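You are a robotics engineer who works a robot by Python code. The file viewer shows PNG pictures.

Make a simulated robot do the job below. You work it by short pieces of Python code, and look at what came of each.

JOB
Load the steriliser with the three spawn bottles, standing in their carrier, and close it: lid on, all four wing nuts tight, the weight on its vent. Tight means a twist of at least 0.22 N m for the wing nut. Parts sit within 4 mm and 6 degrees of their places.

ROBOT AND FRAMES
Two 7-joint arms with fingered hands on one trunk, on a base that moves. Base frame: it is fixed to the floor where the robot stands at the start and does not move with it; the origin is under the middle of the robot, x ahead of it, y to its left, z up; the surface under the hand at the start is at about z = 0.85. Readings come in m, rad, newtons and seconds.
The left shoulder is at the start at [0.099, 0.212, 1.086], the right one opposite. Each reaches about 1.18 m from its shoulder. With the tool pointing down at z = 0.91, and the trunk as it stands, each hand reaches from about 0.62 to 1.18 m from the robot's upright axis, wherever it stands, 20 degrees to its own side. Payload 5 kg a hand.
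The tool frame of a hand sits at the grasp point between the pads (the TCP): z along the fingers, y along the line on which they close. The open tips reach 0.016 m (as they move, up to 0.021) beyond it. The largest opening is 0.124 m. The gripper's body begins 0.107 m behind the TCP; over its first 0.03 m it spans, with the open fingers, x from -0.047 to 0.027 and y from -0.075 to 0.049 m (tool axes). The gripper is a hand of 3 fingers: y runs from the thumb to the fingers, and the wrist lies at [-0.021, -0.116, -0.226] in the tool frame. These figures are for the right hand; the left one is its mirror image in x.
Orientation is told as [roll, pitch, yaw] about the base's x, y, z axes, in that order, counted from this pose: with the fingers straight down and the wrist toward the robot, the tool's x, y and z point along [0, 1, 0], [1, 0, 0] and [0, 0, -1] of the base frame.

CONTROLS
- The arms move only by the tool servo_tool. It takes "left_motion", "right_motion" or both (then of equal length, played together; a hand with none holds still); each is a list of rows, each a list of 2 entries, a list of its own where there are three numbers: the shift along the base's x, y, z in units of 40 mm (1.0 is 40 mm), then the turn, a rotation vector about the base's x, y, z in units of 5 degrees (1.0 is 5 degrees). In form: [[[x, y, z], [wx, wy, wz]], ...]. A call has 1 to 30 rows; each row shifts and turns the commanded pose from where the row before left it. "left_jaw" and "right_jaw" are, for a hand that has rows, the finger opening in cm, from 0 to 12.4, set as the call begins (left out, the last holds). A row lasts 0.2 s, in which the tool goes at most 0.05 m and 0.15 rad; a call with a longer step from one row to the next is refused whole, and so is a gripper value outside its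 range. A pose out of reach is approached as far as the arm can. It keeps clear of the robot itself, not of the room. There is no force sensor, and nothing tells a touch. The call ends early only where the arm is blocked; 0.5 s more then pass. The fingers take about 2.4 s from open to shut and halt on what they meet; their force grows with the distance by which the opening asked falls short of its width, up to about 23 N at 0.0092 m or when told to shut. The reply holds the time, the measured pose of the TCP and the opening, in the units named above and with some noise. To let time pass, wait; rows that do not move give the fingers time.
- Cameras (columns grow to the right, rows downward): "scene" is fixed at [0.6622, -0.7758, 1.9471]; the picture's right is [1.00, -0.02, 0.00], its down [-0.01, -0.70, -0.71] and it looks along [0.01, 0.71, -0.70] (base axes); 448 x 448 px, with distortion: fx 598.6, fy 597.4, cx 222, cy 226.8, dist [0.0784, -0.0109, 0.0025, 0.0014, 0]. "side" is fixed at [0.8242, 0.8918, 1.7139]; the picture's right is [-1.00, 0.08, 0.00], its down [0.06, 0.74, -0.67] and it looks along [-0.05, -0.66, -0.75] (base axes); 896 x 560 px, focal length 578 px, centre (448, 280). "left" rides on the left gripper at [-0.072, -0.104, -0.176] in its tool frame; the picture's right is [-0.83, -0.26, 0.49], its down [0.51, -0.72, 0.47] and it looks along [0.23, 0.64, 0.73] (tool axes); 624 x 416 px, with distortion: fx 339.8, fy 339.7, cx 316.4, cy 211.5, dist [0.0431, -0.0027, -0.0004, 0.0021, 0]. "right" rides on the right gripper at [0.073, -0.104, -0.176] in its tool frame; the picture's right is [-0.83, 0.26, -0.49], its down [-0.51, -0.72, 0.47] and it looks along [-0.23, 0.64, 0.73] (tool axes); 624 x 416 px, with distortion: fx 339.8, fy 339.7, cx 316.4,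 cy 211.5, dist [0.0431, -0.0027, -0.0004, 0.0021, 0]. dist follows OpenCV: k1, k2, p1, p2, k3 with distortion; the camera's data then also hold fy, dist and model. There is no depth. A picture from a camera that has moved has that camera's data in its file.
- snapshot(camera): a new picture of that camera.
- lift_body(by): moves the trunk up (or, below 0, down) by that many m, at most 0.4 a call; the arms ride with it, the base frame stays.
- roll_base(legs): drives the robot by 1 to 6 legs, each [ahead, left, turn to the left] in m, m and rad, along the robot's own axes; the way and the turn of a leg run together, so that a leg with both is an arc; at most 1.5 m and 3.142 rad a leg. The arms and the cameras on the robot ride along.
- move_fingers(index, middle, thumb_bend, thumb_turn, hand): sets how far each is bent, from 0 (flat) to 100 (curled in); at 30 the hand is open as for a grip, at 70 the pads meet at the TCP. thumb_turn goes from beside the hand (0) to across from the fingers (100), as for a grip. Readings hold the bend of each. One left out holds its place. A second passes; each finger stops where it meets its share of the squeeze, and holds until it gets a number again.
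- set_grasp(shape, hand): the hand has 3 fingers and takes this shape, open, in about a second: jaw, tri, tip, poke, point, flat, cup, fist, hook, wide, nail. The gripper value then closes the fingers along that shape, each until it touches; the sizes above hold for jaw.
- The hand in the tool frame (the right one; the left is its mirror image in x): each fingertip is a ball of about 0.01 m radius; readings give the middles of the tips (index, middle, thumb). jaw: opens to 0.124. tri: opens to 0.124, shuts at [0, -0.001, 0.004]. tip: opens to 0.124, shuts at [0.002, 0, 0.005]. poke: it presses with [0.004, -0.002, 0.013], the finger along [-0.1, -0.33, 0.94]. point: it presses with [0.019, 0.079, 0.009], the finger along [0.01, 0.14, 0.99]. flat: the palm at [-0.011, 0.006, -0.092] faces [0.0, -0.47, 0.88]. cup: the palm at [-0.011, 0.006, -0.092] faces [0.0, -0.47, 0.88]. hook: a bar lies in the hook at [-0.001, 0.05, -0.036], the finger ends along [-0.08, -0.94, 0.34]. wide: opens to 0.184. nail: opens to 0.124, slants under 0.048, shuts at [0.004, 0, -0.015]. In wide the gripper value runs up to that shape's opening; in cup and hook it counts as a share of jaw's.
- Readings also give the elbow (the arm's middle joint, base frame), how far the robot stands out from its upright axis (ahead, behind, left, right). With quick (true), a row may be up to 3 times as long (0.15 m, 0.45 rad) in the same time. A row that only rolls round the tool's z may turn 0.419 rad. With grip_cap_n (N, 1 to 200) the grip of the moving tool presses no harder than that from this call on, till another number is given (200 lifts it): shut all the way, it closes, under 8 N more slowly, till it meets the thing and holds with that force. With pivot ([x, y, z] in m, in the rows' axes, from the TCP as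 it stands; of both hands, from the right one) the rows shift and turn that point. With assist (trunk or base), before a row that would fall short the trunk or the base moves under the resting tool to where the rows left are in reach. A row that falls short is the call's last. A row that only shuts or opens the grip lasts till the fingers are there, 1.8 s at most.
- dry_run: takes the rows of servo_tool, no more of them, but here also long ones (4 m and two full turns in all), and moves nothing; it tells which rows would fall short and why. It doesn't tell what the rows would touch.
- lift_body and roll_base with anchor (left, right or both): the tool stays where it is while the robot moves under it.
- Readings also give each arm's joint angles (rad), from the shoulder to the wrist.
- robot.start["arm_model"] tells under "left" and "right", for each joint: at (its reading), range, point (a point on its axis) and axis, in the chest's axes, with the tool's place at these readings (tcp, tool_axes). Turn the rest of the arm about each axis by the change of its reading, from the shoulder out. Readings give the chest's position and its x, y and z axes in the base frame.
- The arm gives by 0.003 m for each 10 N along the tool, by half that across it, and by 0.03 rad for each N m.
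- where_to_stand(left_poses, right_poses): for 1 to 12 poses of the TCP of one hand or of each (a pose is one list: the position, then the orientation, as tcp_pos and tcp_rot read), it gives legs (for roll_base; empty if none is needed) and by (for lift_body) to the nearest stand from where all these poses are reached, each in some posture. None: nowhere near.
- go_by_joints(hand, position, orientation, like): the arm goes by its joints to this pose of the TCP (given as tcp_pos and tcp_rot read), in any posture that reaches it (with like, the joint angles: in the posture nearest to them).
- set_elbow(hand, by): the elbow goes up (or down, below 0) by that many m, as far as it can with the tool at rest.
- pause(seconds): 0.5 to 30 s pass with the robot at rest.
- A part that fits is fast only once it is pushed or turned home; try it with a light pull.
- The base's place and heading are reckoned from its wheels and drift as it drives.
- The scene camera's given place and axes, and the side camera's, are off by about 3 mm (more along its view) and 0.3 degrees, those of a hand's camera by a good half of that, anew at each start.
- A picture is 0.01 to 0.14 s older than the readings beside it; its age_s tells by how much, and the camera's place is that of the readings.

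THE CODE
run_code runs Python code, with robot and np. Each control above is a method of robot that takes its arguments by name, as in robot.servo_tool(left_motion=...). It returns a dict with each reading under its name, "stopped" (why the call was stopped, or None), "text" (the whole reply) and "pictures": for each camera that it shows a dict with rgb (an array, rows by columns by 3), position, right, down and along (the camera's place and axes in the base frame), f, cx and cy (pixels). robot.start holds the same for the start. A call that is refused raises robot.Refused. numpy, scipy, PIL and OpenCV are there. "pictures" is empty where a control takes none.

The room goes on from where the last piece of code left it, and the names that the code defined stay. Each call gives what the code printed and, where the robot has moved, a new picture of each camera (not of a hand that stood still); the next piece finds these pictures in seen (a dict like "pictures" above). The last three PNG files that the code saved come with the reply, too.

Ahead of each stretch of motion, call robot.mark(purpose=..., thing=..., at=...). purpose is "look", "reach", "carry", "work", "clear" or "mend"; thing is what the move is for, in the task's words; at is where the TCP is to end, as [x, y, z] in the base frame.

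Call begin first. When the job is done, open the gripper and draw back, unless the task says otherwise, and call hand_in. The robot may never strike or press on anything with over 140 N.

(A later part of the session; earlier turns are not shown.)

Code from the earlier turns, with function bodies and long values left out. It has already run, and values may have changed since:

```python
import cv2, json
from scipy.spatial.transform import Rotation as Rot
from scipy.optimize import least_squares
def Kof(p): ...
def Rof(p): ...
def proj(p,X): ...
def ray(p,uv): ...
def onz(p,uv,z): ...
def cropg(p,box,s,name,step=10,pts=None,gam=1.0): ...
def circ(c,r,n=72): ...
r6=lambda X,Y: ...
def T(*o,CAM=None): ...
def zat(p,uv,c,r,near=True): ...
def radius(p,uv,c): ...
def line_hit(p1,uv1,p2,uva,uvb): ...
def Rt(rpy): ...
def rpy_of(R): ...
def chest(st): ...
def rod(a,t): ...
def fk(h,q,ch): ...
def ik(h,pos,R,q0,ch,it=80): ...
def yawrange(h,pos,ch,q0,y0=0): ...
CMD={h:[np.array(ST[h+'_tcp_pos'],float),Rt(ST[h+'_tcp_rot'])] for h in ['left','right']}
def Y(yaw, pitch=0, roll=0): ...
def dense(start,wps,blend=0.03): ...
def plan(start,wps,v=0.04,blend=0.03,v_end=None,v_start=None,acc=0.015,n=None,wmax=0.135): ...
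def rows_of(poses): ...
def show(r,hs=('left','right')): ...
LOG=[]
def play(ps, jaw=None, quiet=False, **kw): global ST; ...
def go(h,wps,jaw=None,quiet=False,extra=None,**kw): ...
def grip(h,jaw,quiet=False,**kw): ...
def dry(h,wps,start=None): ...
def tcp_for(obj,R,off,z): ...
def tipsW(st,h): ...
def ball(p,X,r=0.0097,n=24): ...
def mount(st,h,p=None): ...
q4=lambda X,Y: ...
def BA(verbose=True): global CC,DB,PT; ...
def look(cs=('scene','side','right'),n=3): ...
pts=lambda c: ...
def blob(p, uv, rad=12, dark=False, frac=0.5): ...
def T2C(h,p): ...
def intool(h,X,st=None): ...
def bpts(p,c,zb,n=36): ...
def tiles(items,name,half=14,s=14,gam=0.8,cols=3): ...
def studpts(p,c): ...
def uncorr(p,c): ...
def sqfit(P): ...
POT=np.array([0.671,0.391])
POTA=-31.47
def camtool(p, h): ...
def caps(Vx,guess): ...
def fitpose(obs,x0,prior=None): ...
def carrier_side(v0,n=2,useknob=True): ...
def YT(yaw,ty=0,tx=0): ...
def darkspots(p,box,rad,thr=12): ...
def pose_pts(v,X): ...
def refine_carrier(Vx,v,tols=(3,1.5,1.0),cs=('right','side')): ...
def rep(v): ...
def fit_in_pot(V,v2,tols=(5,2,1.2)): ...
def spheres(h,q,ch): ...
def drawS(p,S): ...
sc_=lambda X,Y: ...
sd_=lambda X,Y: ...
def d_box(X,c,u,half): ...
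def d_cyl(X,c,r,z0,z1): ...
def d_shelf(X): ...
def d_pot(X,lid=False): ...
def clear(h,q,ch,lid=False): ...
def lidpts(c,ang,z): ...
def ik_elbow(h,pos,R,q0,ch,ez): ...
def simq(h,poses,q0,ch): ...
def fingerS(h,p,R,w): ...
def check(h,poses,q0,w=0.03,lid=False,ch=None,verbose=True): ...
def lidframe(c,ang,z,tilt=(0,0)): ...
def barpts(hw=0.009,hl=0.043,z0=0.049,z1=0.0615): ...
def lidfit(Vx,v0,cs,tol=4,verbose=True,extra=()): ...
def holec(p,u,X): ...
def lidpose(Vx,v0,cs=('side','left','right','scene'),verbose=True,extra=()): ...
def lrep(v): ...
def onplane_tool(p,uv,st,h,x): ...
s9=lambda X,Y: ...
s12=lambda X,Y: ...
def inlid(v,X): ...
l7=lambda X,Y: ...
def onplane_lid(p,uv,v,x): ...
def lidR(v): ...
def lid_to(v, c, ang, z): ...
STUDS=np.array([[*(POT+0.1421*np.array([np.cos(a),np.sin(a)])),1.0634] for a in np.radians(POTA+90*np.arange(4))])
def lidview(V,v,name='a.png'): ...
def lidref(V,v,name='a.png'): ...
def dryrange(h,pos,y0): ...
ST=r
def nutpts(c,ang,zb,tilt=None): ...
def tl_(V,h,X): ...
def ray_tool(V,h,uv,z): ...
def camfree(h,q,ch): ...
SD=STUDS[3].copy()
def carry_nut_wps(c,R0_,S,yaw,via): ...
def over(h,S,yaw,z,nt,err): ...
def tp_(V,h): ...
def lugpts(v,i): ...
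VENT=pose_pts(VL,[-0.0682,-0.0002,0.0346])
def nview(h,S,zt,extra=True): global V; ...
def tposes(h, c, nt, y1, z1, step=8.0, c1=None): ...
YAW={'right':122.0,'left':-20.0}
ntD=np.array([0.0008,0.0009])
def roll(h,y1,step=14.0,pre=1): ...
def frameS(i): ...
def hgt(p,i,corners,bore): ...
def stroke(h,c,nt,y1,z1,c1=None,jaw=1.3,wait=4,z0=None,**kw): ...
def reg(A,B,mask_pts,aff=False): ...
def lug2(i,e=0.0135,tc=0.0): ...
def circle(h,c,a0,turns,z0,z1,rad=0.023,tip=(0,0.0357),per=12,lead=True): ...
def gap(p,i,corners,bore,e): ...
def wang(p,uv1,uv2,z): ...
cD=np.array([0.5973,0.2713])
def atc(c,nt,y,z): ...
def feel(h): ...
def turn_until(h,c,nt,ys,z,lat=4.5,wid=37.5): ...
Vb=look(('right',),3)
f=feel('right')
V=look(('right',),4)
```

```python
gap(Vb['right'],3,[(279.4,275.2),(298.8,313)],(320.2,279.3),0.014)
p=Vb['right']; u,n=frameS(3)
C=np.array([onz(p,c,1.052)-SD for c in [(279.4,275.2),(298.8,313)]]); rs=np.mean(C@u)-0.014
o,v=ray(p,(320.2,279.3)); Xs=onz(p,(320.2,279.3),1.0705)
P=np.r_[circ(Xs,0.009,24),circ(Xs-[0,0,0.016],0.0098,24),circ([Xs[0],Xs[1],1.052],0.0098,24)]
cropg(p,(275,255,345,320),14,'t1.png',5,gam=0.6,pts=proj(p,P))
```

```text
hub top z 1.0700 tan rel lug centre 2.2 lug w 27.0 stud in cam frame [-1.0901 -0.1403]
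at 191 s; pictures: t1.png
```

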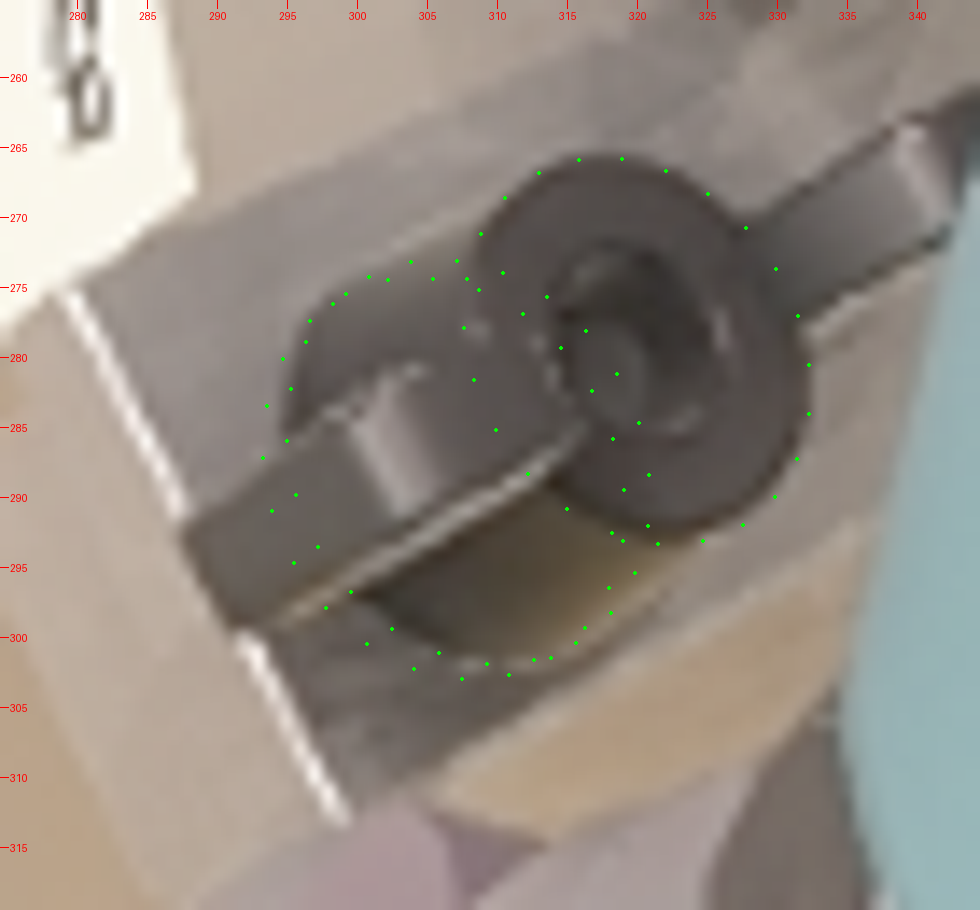

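```python
for k in range(3):
    r=play({'right':roll('right',97)},{'right':5.0},quiet=True)
    Vb=look(('right',),3)
    r=stroke('right',cD,ntD,50,1.0665,jaw=1.0,wait=4,quiet=True); f=feel('right'); print(k,f)
    if abs(f[0])>4.5 or f[1]>37.5: break
    if turn_until('right',cD,ntD,[5,-40,-85],1.0665): break
    if k==1: break
V=look(('right',),4); print(tp_(V,'right')[0]-CMD['right'][0])
cropg(Vb['right'],(270,235,360,325),10,'t1.png',5,gam=0.6)
cropg(V['right'],(270,235,360,325),10,'t2.png',5,gam=0.6)
```

```text
0 (np.float64(4.5), np.float64(33.0), np.float64(0.019215514920865928))
yaw 5 lat 4.3 span 34.1 yawerr 0.27 [65.0, 100.0, 65.0, 100.0] [ 1.7 -1.5  3.5] None
yaw -40 lat 2.5 span 33.1 yawerr 0.01 [65.0, 100.0, 65.0, 100.0] [ 0.5 -1.1  2.5] None
yaw -85 lat 13.4 span 32.7 yawerr 0.49 [66.0, 100.0, 65.0, 100.0] [-1.2  0.7  2.8] None
[ 0.0009 -0.0011  0.0024]
at 205 s; pictures: scene, right, side, t1.png, t2.png
```

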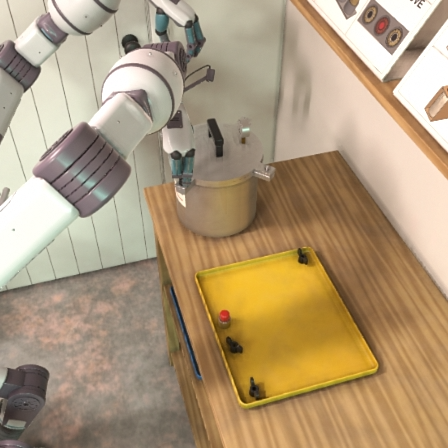

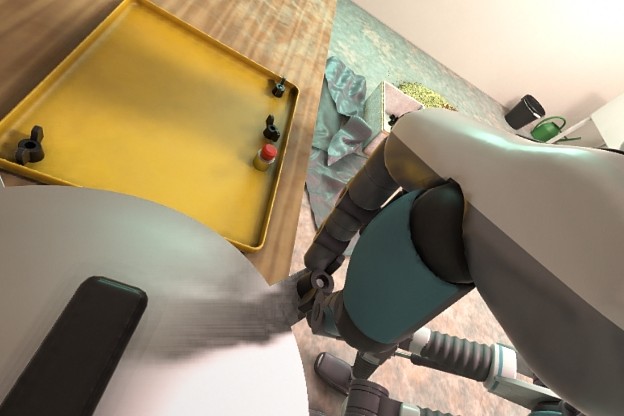

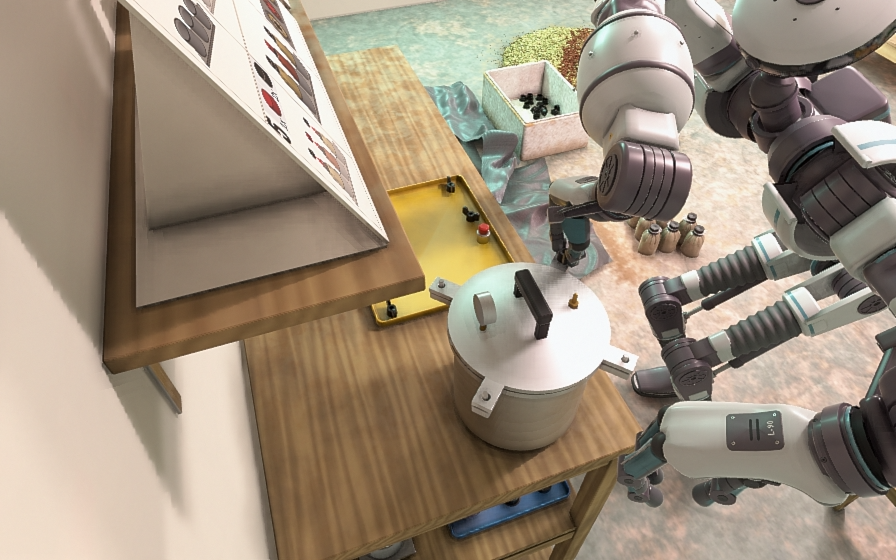

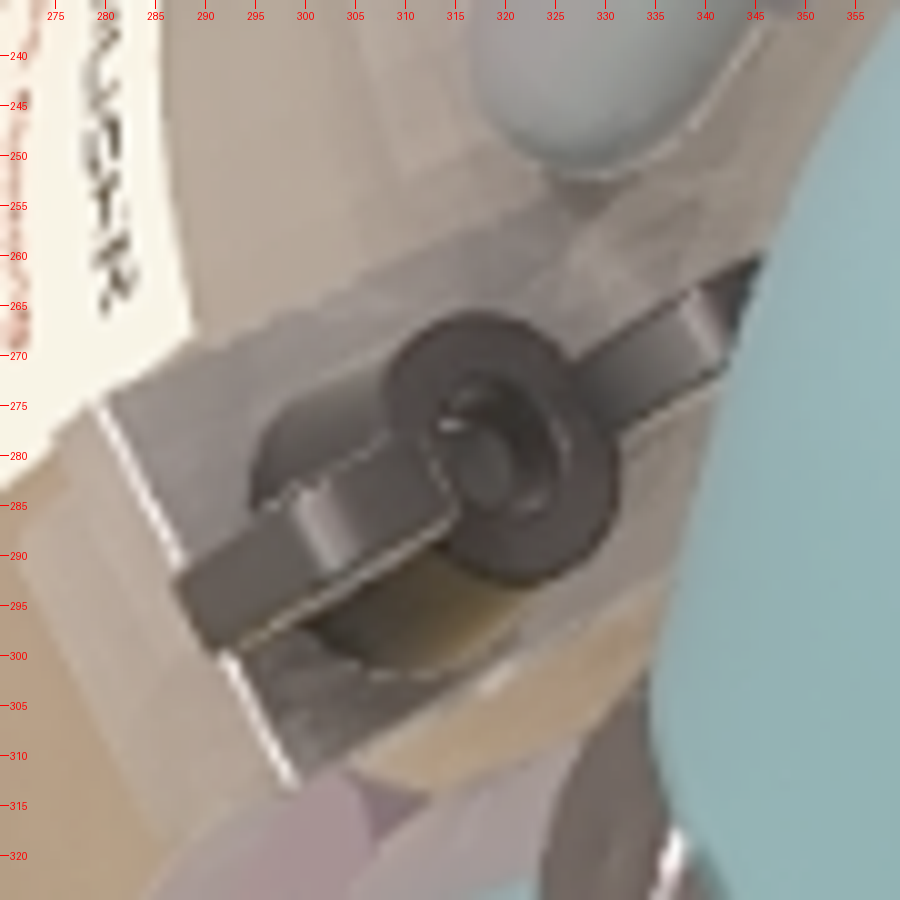

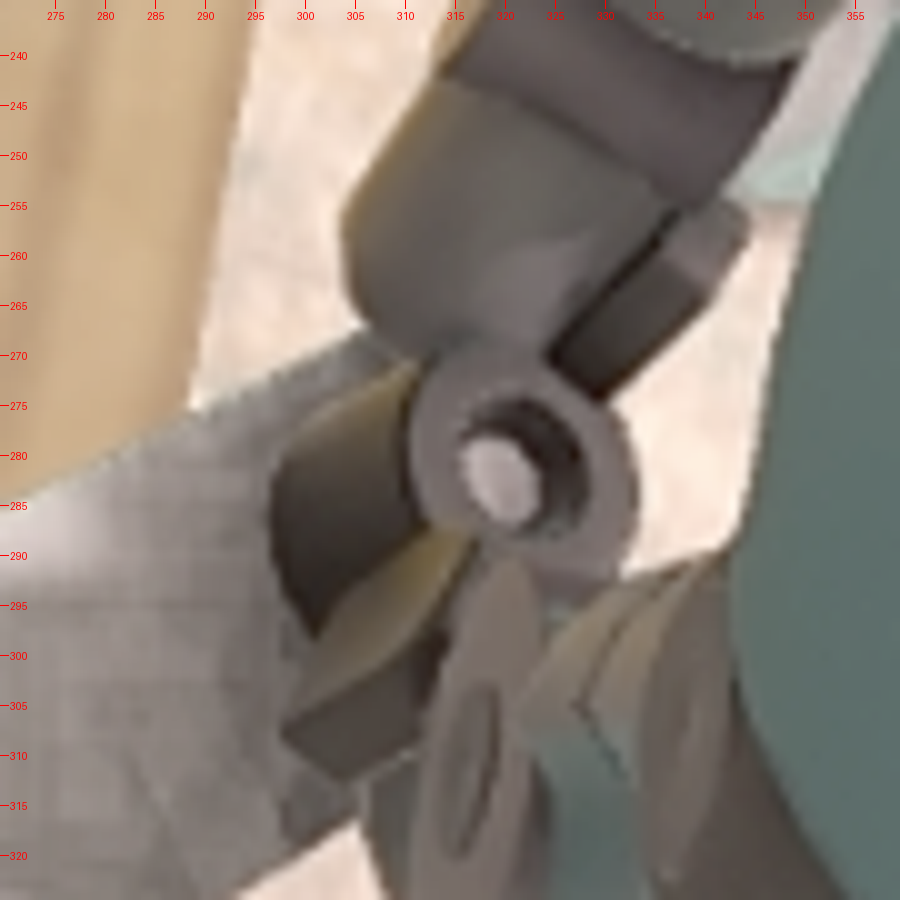

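```python
VT=V
print(ST['right_fingertips'],ST['right_gripper_width'])
prev=[l for l in LOG if abs(np.degrees(l['right_tcp_rot'][2])+85)<1.5]
for l in prev: print(l['clock'],l['right_joint angles'],np.round(np.degrees(l['right_tcp_rot']),2),l['right_tcp_pos'],list(l['pictures']))
def relrot(A,B,mask=None):
    a=cv2.cvtColor(A['rgb'],cv2.COLOR_RGB2GRAY); b=cv2.cvtColor(B['rgb'],cv2.COLOR_RGB2GRAY)
    pts=cv2.goodFeaturesToTrack(a,300,0.01,6,mask=mask); p2,st,err=cv2.calcOpticalFlowPyrLK(a,b,pts,None,winSize=(17,17),maxLevel=3)
    k=st.ravel()==1; P=pts[k,0]; Q=p2[k,0]; K,d=Kof(A)
    f=lambda P:(lambda n:np.c_[n,np.ones(len(n))]/np.linalg.norm(np.c_[n,np.ones(len(n))],axis=1)[:,None])(cv2.undistortPoints(P.reshape(-1,1,2).astype(float),K,d).reshape(-1,2))
    U=f(P)@Rof(A); W=f(Q)@Rof(A)
    r=least_squares(lambda w:(Rot.from_rotvec(w).apply(W)-U).ravel(),[0,0,0],loss='soft_l1',f_scale=0.001)
    return np.degrees(r.x),len(P),np.median(abs(r.fun))*340
m=np.zeros((416,624),np.uint8); m[0:100,340:624]=255; m[0:140,490:624]=255; m[60:200,315:370]=255
if 'right' in prev[-2]['pictures']: print(relrot(prev[-2]['pictures']['right'],V['right'],m))
S_=look(('side','scene'),4)
tiles([(S_['side'],STUDS[i],proj(S_['side'],lug2(i))) for i in (1,2,0)],'t1.png',half=18,s=14)
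```

```text
[[0.0035, 0.0146, 0.0046], [-0.0117, -0.0032, -0.0711], [-0.0099, -0.0181, 0.002]] 0.0135
178.6 [2.855, -0.288, -1.833, 1.267, 2.138, -2.012, 2.857] [  0.4   -0.06 -84.91] [0.5953, 0.2707, 1.0702] []
191.5 [2.852, -0.288, -1.827, 1.265, 2.136, -2.018, 2.862] [  0.23  -0.11 -85.08] [0.5957, 0.272, 1.0693] []
204.7 [2.866, -0.29, -1.836, 1.265, 2.14, -2.011, 2.843] [  0.4   -0.29 -84.51] [0.5952, 0.2728, 1.0693] []
at 205 s; pictures: t1.png
```

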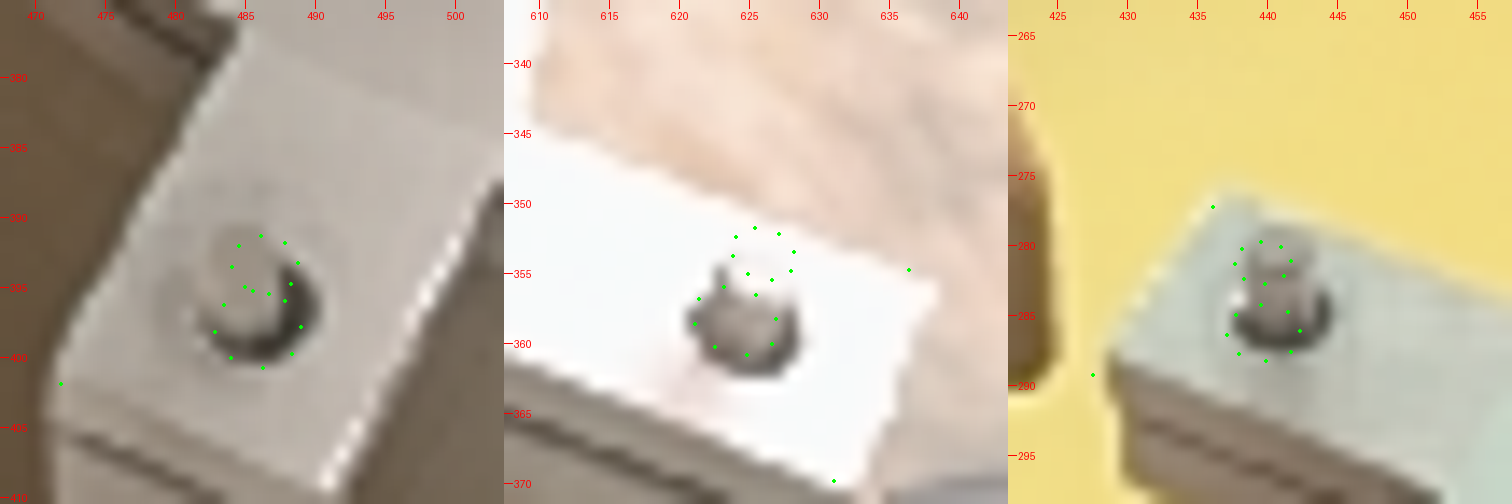

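```python
def meas(h,n=12):
    P=[];W=[];I=[]
    for i in range(n):
        r=robot.snapshot(camera=h); p=r['pictures'][h]; I.append(p['rgb'].astype(float))
        t,R=camtool(p,h); P.append(t-CMD[h][0]); W.append(np.degrees(Rot.from_matrix(R@CMD[h][1].T).as_rotvec()))
    P=np.array(P)*1e3; W=np.array(W); p=dict(p); p['rgb']=np.mean(I,0).round().astype(np.uint8)
    print('pos',P.mean(0).round(2),'sd',P.std(0).round(2),'rot',W.mean(0).round(3),'sd',W.std(0).round(3), 'clock',r.get('clock'))
    return p,P.mean(0),W.mean(0),r
ML=meas('right'); print(ML[3].keys())
tt=[(l['clock'],l['right_shape'],l['right_fingertips'][2][0],l['right_fingertips'][0][0]) for l in LOG if abs(l['right_fingertips'][2][0])>0.0015]
print(tt)
```

```text
pos [ 0.88 -1.1   2.44] sd [0. 0. 0.] rot [-0.181 -0.322  0.605] sd [0. 0. 0.] clock None
dict_keys(['stopped', 'text', 'taken', 'pictures'])
[(46.0, 'jaw', 0.0027, 0.0078), (56.3, 'jaw', -0.0069, 0.006), (57.7, 'jaw', -0.0041, 0.0082), (60.8, 'jaw', -0.0041, 0.0078), (66.3, 'jaw', -0.0045, 0.0078), (69.9, 'jaw', -0.0023, 0.0078), (71.2, 'jaw', -0.0023, 0.0078), (72.2, 'jaw', -0.0023, 0.0078), (73.3, 'jaw', -0.0023, 0.0087), (204.7, 'tip', -0.0099, 0.0035)]
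at 205 s; pictures: none, as the robot has not moved
```

```python
print('wing',wang(VT['right'],(342.3,255.7),(309.5,299.5),1.0767))
ps=tposes('right',cD,ntD,-95,1.0665,step=5,c1=cD+[0.0025,0])
r=play({'right':ps},grip_cap_n=200); print(feel('right'))
ML2=meas('right',3); V=look(('right','side'),3)
cropg(V['right'],(280,240,360,325),10,'t2.png',5,gam=0.6)
cropg(VT['right'],(280,240,360,325),10,'t0.png',5,gam=0.45)
tiles([(V['side'],STUDS[i],proj(V['side'],lug2(i))) for i in (1,2,0)],'t1.png',half=18,s=14)
```

```text
wing (np.float64(-102.91626857887609), np.float64(0.04106937286162514))
t 205.9 stopped None
right [0.5962, 0.273, 1.0695] [  0.4    0.17 -93.85] w 0.0095 err mm [-2.9  0.7  3. ] q [2.899, -0.319, -1.911, 1.203, 2.274, -2.002, 2.937] elb [0.4503, -0.0305, 1.3554]
   tips [[0.0043, 0.0139, 0.0046], [-0.0118, -0.0027, -0.0685], [-0.0147, -0.0187, 0.0025]] [66.0, 100.0, 67.0, 100.0]
(np.float64(19.0), np.float64(32.6), np.float64(1.149513157571164))
pos [-0.39 -1.01  3.07] sd [0.06 0.02 0.16] rot [ 0.197 -0.316  1.151] sd [0.003 0.005 0.009] clock None
at 207 s; pictures: scene, right, side, t2.png, t0.png, t1.png
```

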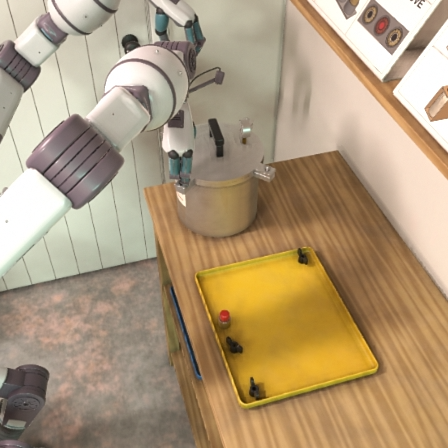

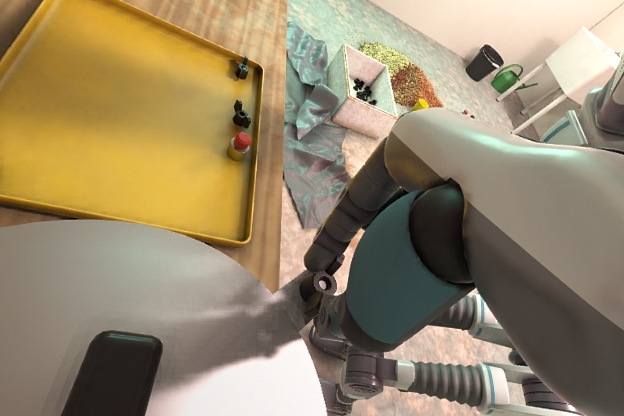

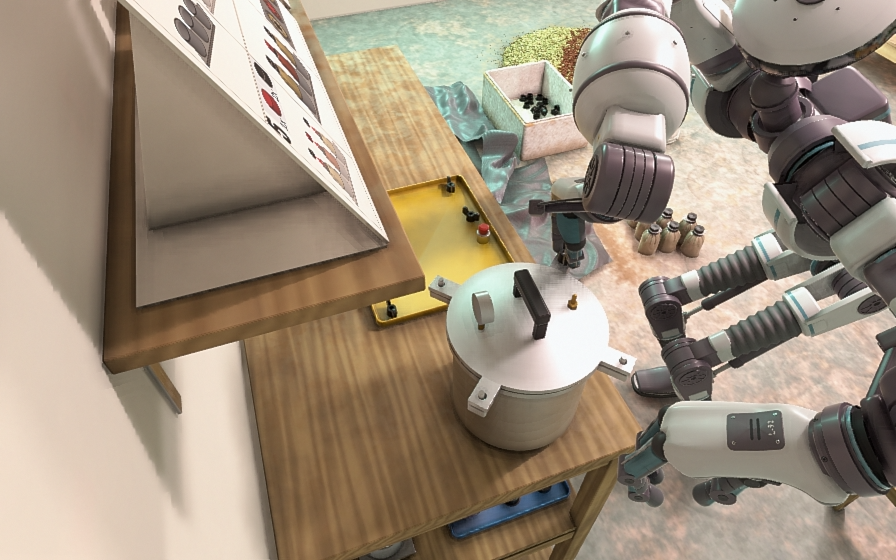

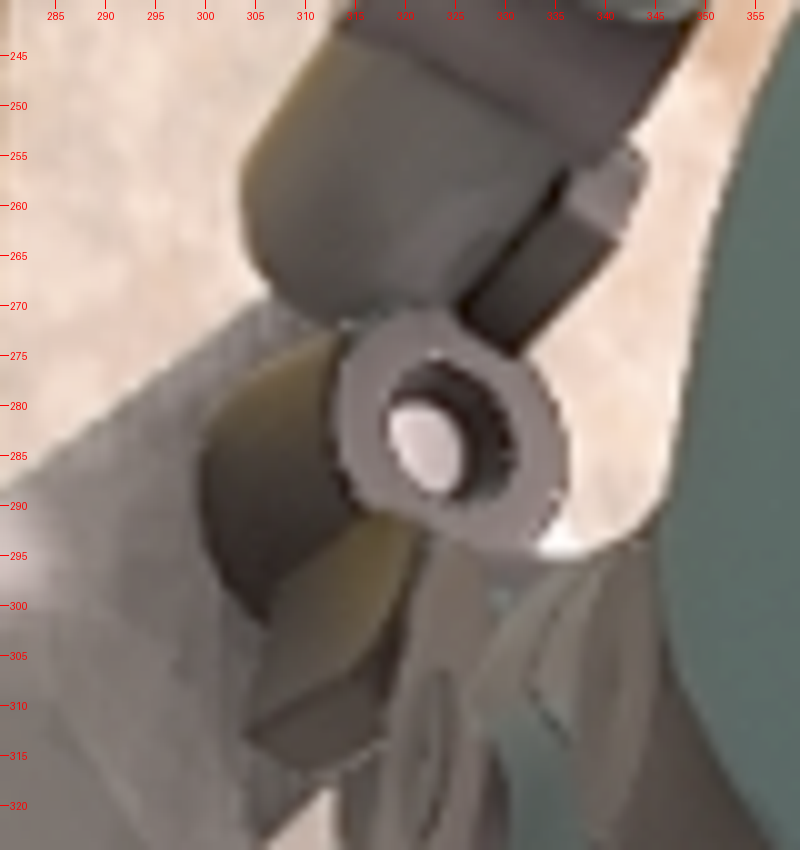

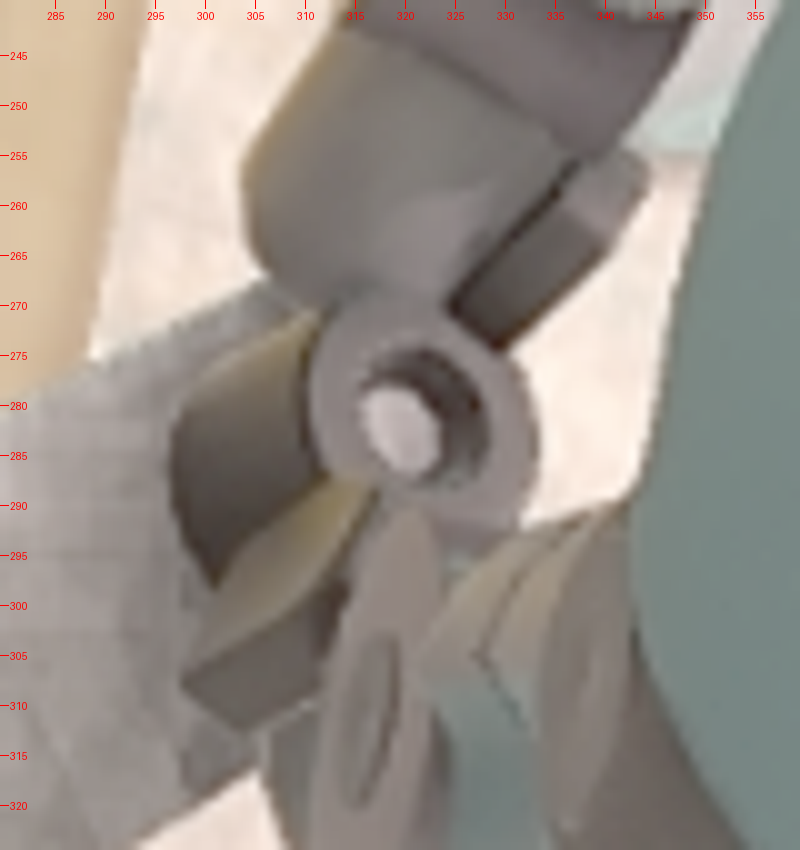

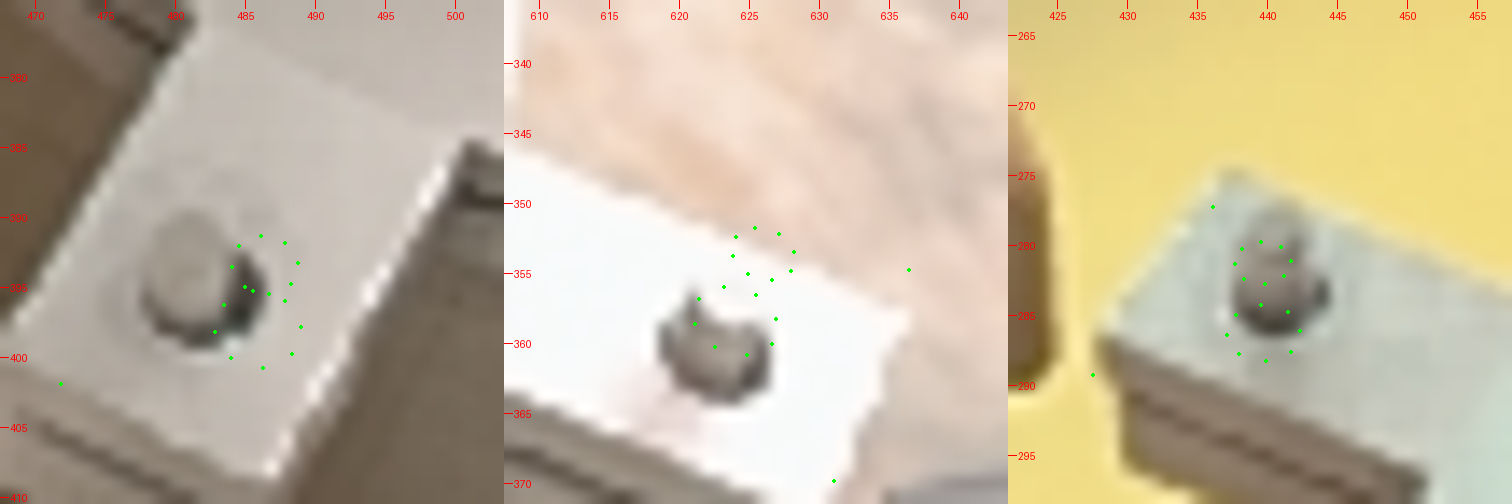

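```python
nC=np.array([0.8778,0.2028,0.8705])
p0=CMD['right'][0].copy(); pu=np.array([0.5950,0.2712,1.067])
rel=[(p0,Y(-95)),(p0*0.7+pu*0.3,Y(-89)),(p0*0.4+pu*0.6,Y(-81)),(pu,Y(-73)),(pu+[0,0,0.002],Y(-66)),(pu+[0,0,0.012],Y(-62))]
hov=np.r_[nC[:2]-(Y(66)@[0.0006,0.0,0])[:2]-[0.0007,0],0.903]
ps=rel+plan(rel[-1],[((0.598,0.266,1.115),Y(-52)),((0.70,0.15,1.10),Y(5)),((0.86,0.17,0.98),Y(58)),(hov+[0,0,0.025],Y(66)),(hov,Y(66))],v=0.045,v_start=0.014)[1:]
q=check('right',ps[7:],np.array(ST['right_joint angles']),w=0.03,lid=True)
print(len(ps)); print(robot.dry_run(right_motion=rows_of(ps)[:30])['text'])
```

```text
ok True pot (np.float64(0.012), 'thumb0') shelf (np.float64(0.158), 'wrist15') end q [ 2.29  0.18 -1.6   1.16  1.77 -0.95 -0.21] elbow [ 0.5763 -0.2601  1.1191] rows 19
27
every row is in reach
right fingertips at the last pose, as now bent (base frame): [[0.88, 0.217, 0.901], [0.888, 0.194, 0.97], [0.884, 0.179, 0.904]]
at 207 s; pictures: scene, side
```

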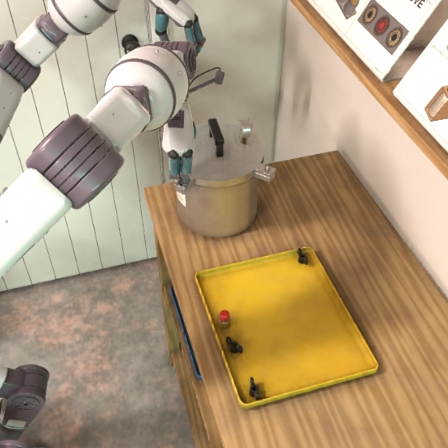

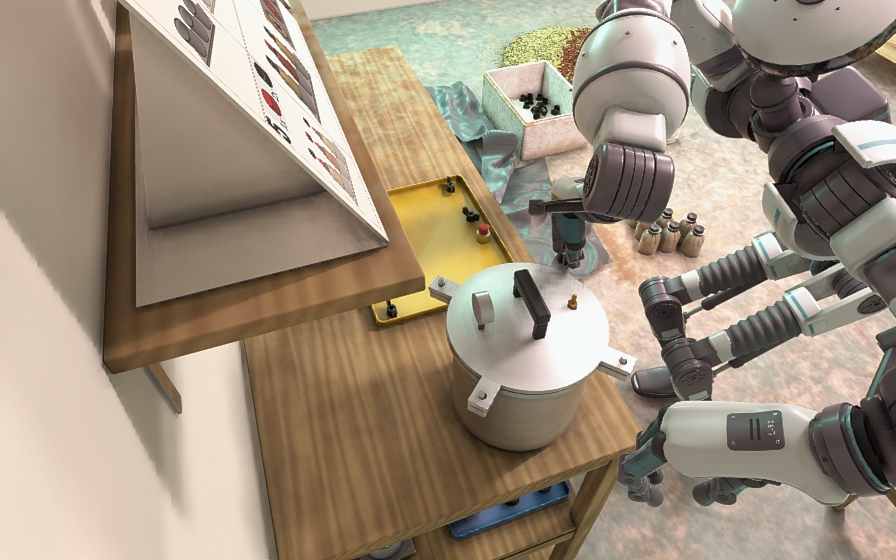

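```python
pu=np.array([0.5948,0.2726,1.067])
rel=[(p0,Y(-95)),(p0*0.7+pu*0.3,Y(-89)),(p0*0.4+pu*0.6,Y(-81)),(pu,Y(-73)),(pu+[0,0,0.002],Y(-66)),(pu+[0,0,0.012],Y(-62)),(pu+[0,0,0.028],Y(-58))]
robot.mark(purpose='clear',thing='wing nut',at=rel[-1][0].tolist())
r=play({'right':rel},{'right':3.0})
robot.mark(purpose='reach',thing='wing nut',at=[0.8775,0.2025,0.8703])
ps=plan(rel[-1],[((0.602,0.262,1.12),Y(-48)),((0.70,0.15,1.10),Y(5)),((0.86,0.17,0.98),Y(58)),(hov+[0,0,0.025],Y(66)),(hov,Y(66))],v=0.045,v_start=0.014)
r=play({'right':ps}); YAW['right']=66
V=look(('right','side','scene'),4); print(tp_(V,'right')[0]-CMD['right'][0])
cropg(V['right'],(240,240,360,340),8,'t2.png',10,gam=0.6,pts=proj(V['right'],circ(nC,0.0045,12)))
tiles([(V['side'],STUDS[i],proj(V['side'],lug2(i))) for i in (1,2,0,3)],'t1.png',half=18,s=11,cols=4)
```

```text
t 208.5 stopped None
right [0.5967, 0.2719, 1.0966] [  0.17   0.06 -57.75] w 0.0312 err mm [ 1.9 -0.7  1.6] q [2.838, -0.199, -1.677, 1.419, 1.845, -1.991, 2.496] elb [0.4755, -0.082, 1.3512]
   tips [[0.0017, 0.0246, 0.0051], [-0.0127, -0.0039, -0.0567], [0.001, -0.0256, 0.0038]] [59.0, 93.0, 60.0, 100.0]
t 212.9 stopped None
right [0.8771, 0.2038, 0.9067] [ 0.    0.17 66.23] w 0.0311 err mm [-0.5  1.2  3.7] q [2.215, 0.169, -1.461, 1.157, 1.651, -1.044, -0.195] elb [0.5792, -0.2569, 1.0895]
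   tips [[0.0017, 0.0246, 0.0051], [-0.0127, -0.0039, -0.0567], [0.001, -0.0256, 0.0038]] [59.0, 93.0, 60.0, 100.0]
[-0.0014 -0.0005  0.0021]
at 213 s; pictures: scene, right, side, t2.png, t1.png
```

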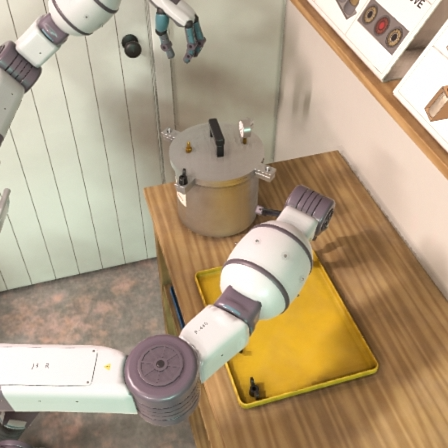

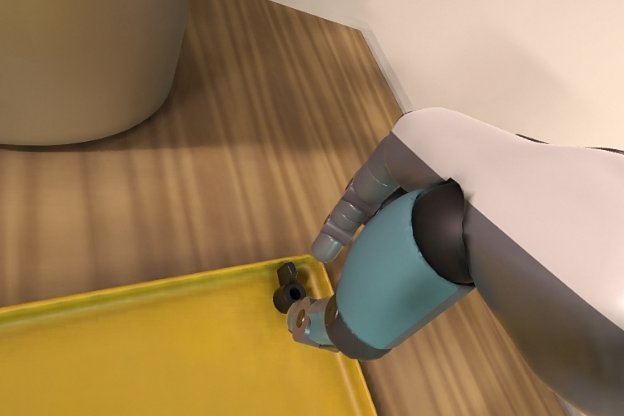

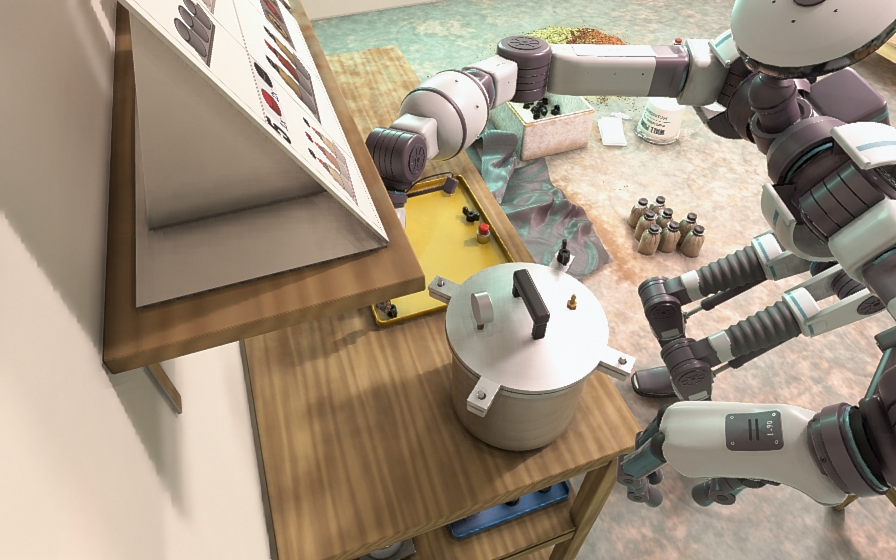

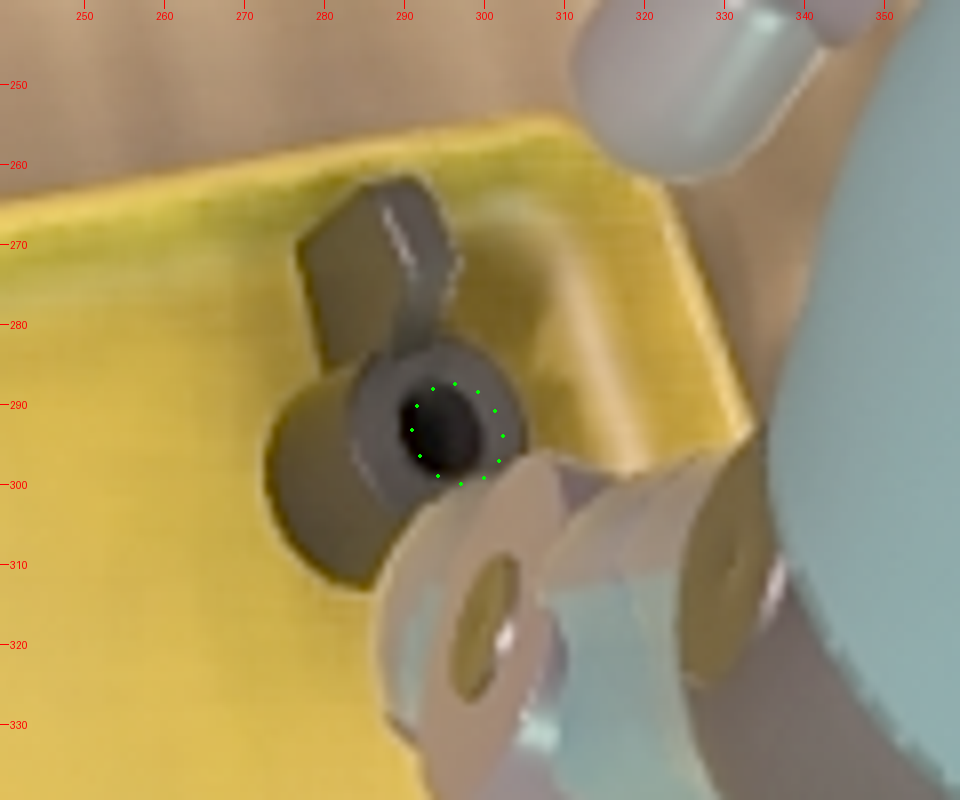

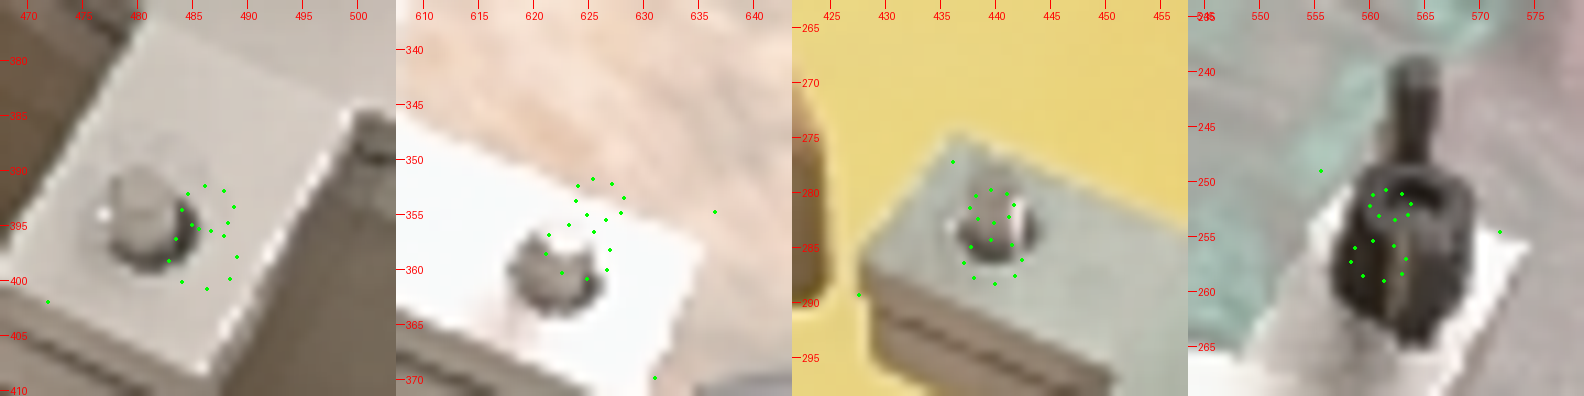

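```python
p=V['right']
X=onz(p,(294.5,293.2),0.8705); print('nut',X,'tool',tl_(V,'right',X))
print('wing',wang(p,(289,262.5),(294.5+0.7*8.7,293.2-0.45*8.7),0.879))
for uv in [(250,260.5),(280,256.5),(305,254.3),(315,256.5),(322,263),(333,292)]:
    d=onz(p,uv,0.866)-X; print(uv,d[:2]*1e3)
for uv in [(250,276),(290,266),(308,267),(318,297)]:
    d=onz(p,uv,0.855)-X; print('floor',uv,d[:2]*1e3)
tiles([(V['side'],STUDS[i]) for i in (1,2,0)],'t1.png',half=14,s=18,cols=3,gam=1.0)
tiles([(V['scene'],STUDS[i]) for i in (0,1,2,3)],'t2.png',half=12,s=16,cols=4,gam=1.0)
```

```text
nut [0.876  0.203  0.8705] tool [0.0006 0.0009 0.0346]
wing (np.float64(112.36864127503124), np.float64(0.020359719026678852))
(250, 260.5) [-31.3536  22.9761]
(280, 256.5) [-7.9407 28.7335]
(305, 254.3) [13.6635 33.1133]
(315, 256.5) [22.6166 32.3104]
(322, 263) [28.526  27.4457]
(333, 292) [35.6808  4.4319]
floor (250, 276) [-27.3567  15.67  ]
floor (290, 266) [ 5.4771 26.6496]
floor (308, 267) [21.702  27.4404]
floor (318, 297) [28.4009  3.285 ]
at 213 s; pictures: t1.png, t2.png
```

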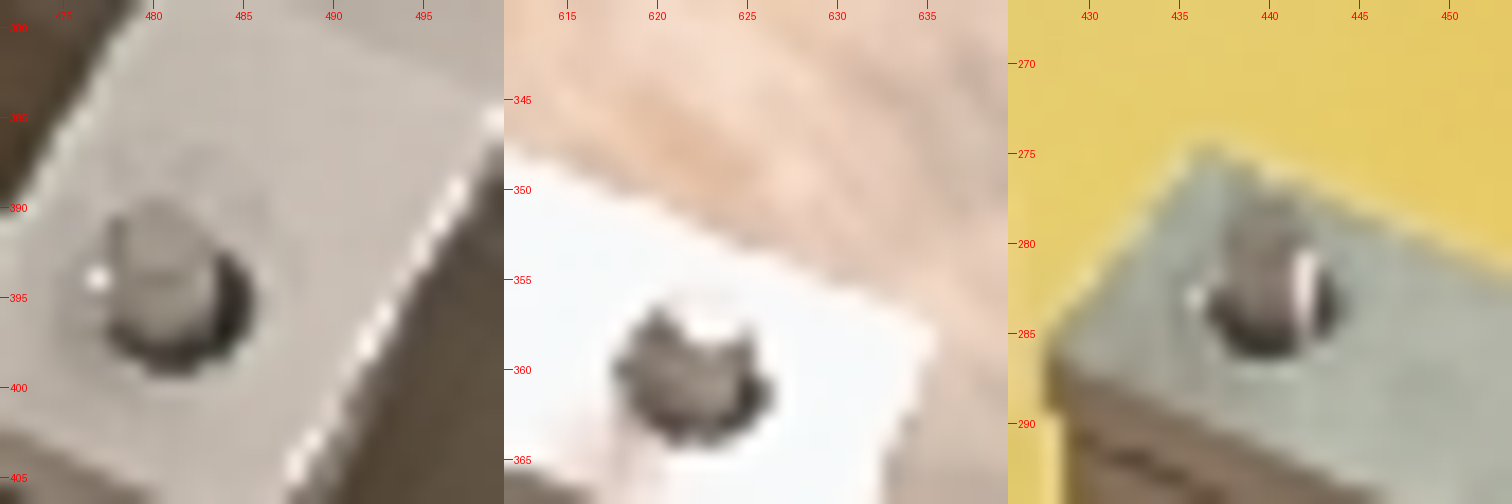

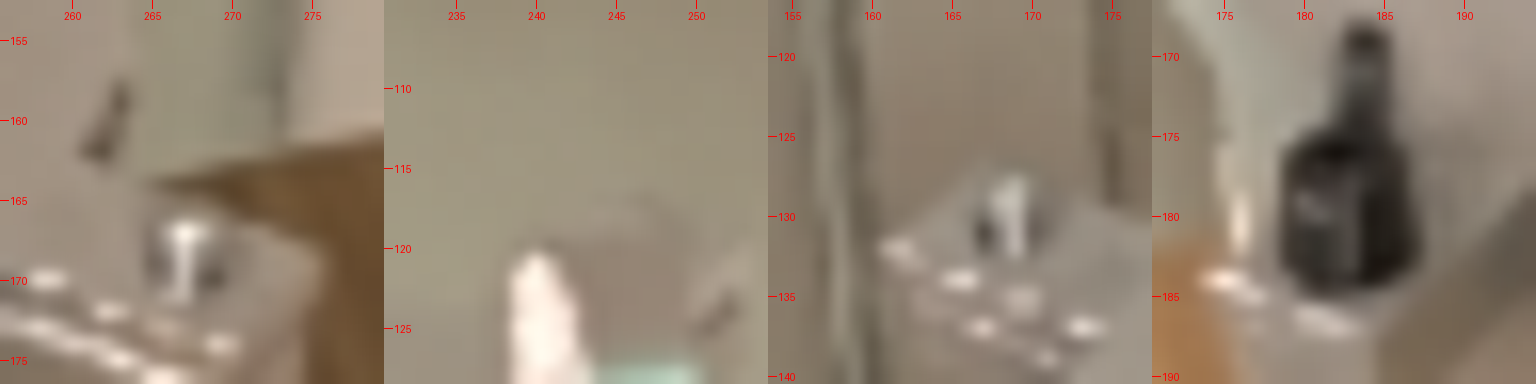

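```python
s=V['side']
obs={0:((439.9,279.3),(439.8,281.5)),1:((480.3,391.7),(486.0,393.3)),2:((622.6,356.3),(625.4,354.1))}
A_=np.array([STUDS[i][:2] for i in obs]); B_=np.array([STUDS[i][:2]+(onz(s,o[0],1.0634)-onz(s,o[1],1.0634))[:2] for i,o in obs.items()])
def rigid(A_,B_):
    ca,cb=A_.mean(0),B_.mean(0); a=A_-ca; b=B_-cb
    th=np.arctan2((a[:,0]*b[:,1]-a[:,1]*b[:,0]).sum(),(a*b).sum()); R2=np.array([[np.cos(th),-np.sin(th)],[np.sin(th),np.cos(th)]])
    f=lambda X:(np.array(X)[...,:2]-ca)@R2.T+cb
    print('rot',np.degrees(th),'res',(f(A_)-B_).ravel()*1e3); return f,np.degrees(th)
f,th=rigid(A_,B_)
STUDS0=[np.array(x) for x in STUDS]; POTA0=POTA; POT0=np.array(POT); VENT0=np.array(VENT)
STUDS=[np.r_[f(x),1.0634] for x in STUDS0]; POTA=POTA0+th; POT=np.r_[f(POT0),POT0[2:]]; VENT=np.r_[f(VENT0),VENT0[2]]; SD=STUDS[3]
print(STUDS,POTA,POT,VENT, 'D seen',onz(s,(564.0,251.0),1.068))
g=np.r_[CMD['right'][0][:2],0.8703]
r=go('right',[(g,Y(68))],jaw=2.4,v=0.012); YAW['right']=68
Vg=look(('right',),3); print(tp_(Vg,'right')[0]-CMD['right'][0])
cropg(Vg['right'],(270,235,360,325),10,'t2.png',5,gam=0.6)
```

```text
rot -1.9277434552544699 res [ 0.3069 -0.1336 -0.5478 -0.1953  0.2409  0.3289]
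[array([0.7921, 0.3123, 1.0634]), array([0.7516, 0.5091, 1.0634]), array([0.5548, 0.4687, 1.0634]), array([0.5952, 0.2719, 1.0634])] -33.39774345525447 [0.6734 0.3905] [0.6045 0.3781 1.0867] D seen [0.5946 0.2719 1.068 ]
t 214.2 stopped None
right [0.8783, 0.2022, 0.8733] [-0.06  0.06 67.61] w 0.022 err mm [ 0.7 -0.4  3. ] q [2.157, 0.168, -1.461, 1.147, 1.635, -1.018, -0.244] elb [0.578, -0.2571, 1.0678]
   tips [[0.0021, 0.0214, 0.0047], [-0.0133, -0.0045, -0.0557], [-0.0001, -0.0217, 0.0038]] [62.0, 93.0, 63.0, 100.0]
[-0.    -0.001  0.003]
at 214 s; pictures: scene, right, side, t2.png
```

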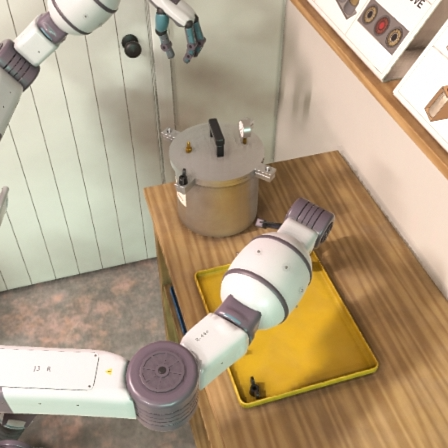

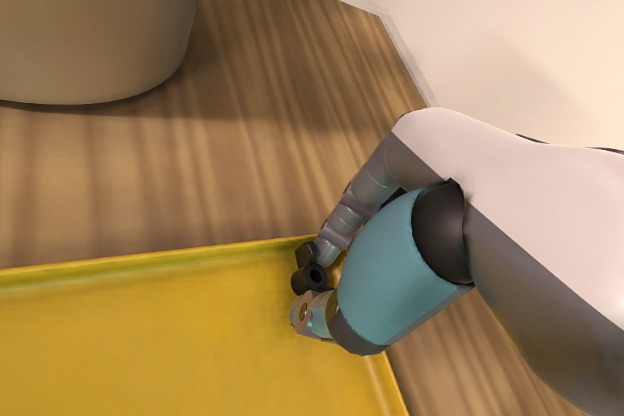

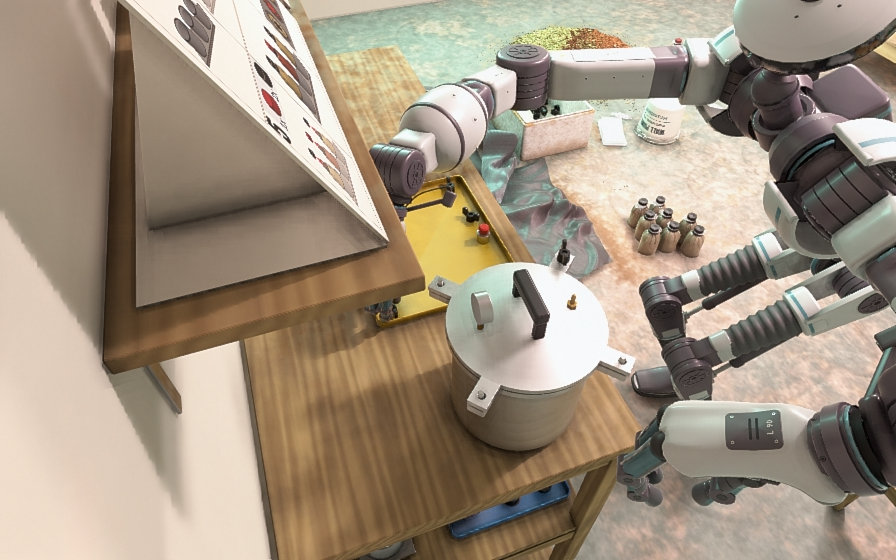

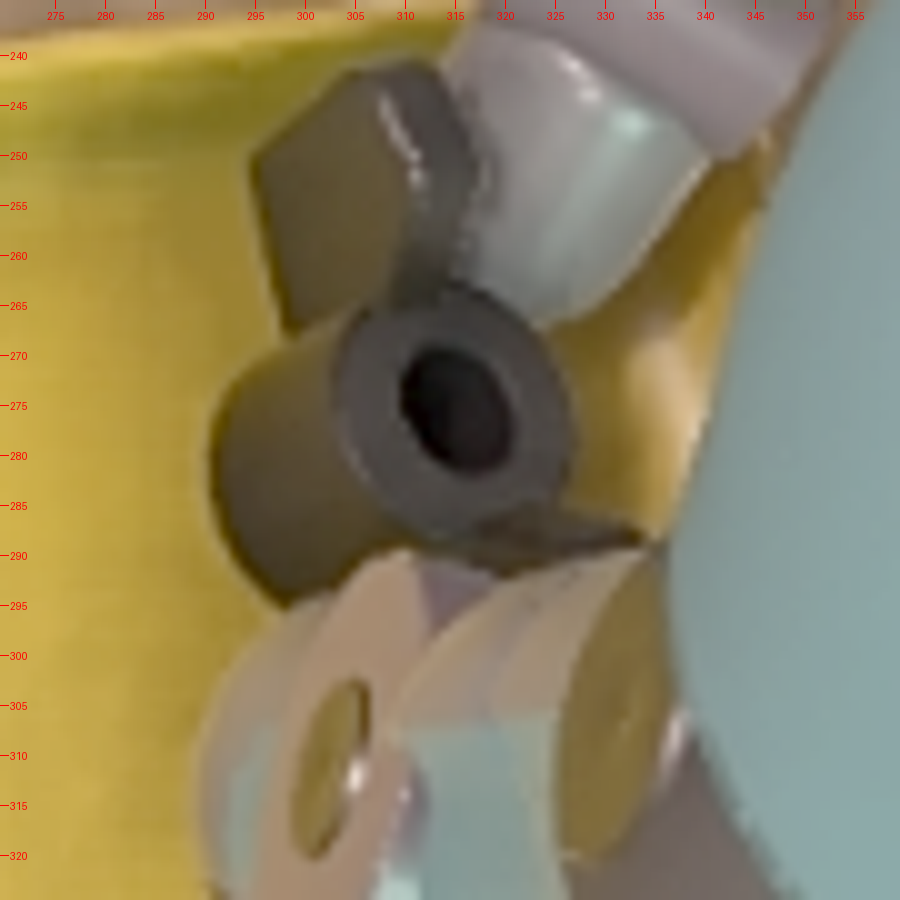

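```python
g=CMD['right'][0]+[-0.0004,0.0003,-0.0007]
r=play({'right':[CMD['right'],(g,Y(68)),(g,Y(68)),(g,Y(68)),(g,Y(68))]},{'right':1.3},grip_cap_n=7)
Vg=look(('right',),2)
robot.mark(purpose='carry',thing='wing nut',at=[0.7925,0.3135,1.073])
if 0.012<ST['right_gripper_width']<0.023:
    r=go('right',[(g+[0,-0.002,0.045],Y(70))],v=0.015,v_end=0.012)
V=look(('right',),3)
cropg(Vg['right'],(270,235,360,325),8,'t1.png',5,gam=0.6)
cropg(V['right'],(270,235,360,325),10,'t2.png',5,gam=0.6)
```

```text
t 215.9 stopped None
right [0.8782, 0.2033, 0.8736] [ 0.    0.29 67.67] w 0.016 err mm [1.  0.4 4. ] q [2.157, 0.166, -1.463, 1.147, 1.634, -1.018, -0.243] elb [0.5781, -0.2562, 1.0696]
   tips [[0.0023, 0.0154, 0.0053], [-0.0129, -0.0037, -0.0672], [-0.0004, -0.0187, 0.0031]] [65.0, 99.0, 65.0, 100.0]
t 217.2 stopped None
right [0.8769, 0.2012, 0.9166] [ 0.06 -0.11 69.73] w 0.0148 err mm [-0.3  0.3  2. ] q [2.203, 0.162, -1.435, 1.129, 1.684, -1.072, -0.288] elb [0.5782, -0.2564, 1.0865]
   tips [[0.0033, 0.0156, 0.0046], [-0.0116, -0.0046, -0.0659], [-0.0004, -0.0187, 0.0031]] [65.0, 98.0, 65.0, 100.0]
at 217 s; pictures: scene, right, side, t1.png, t2.png
```

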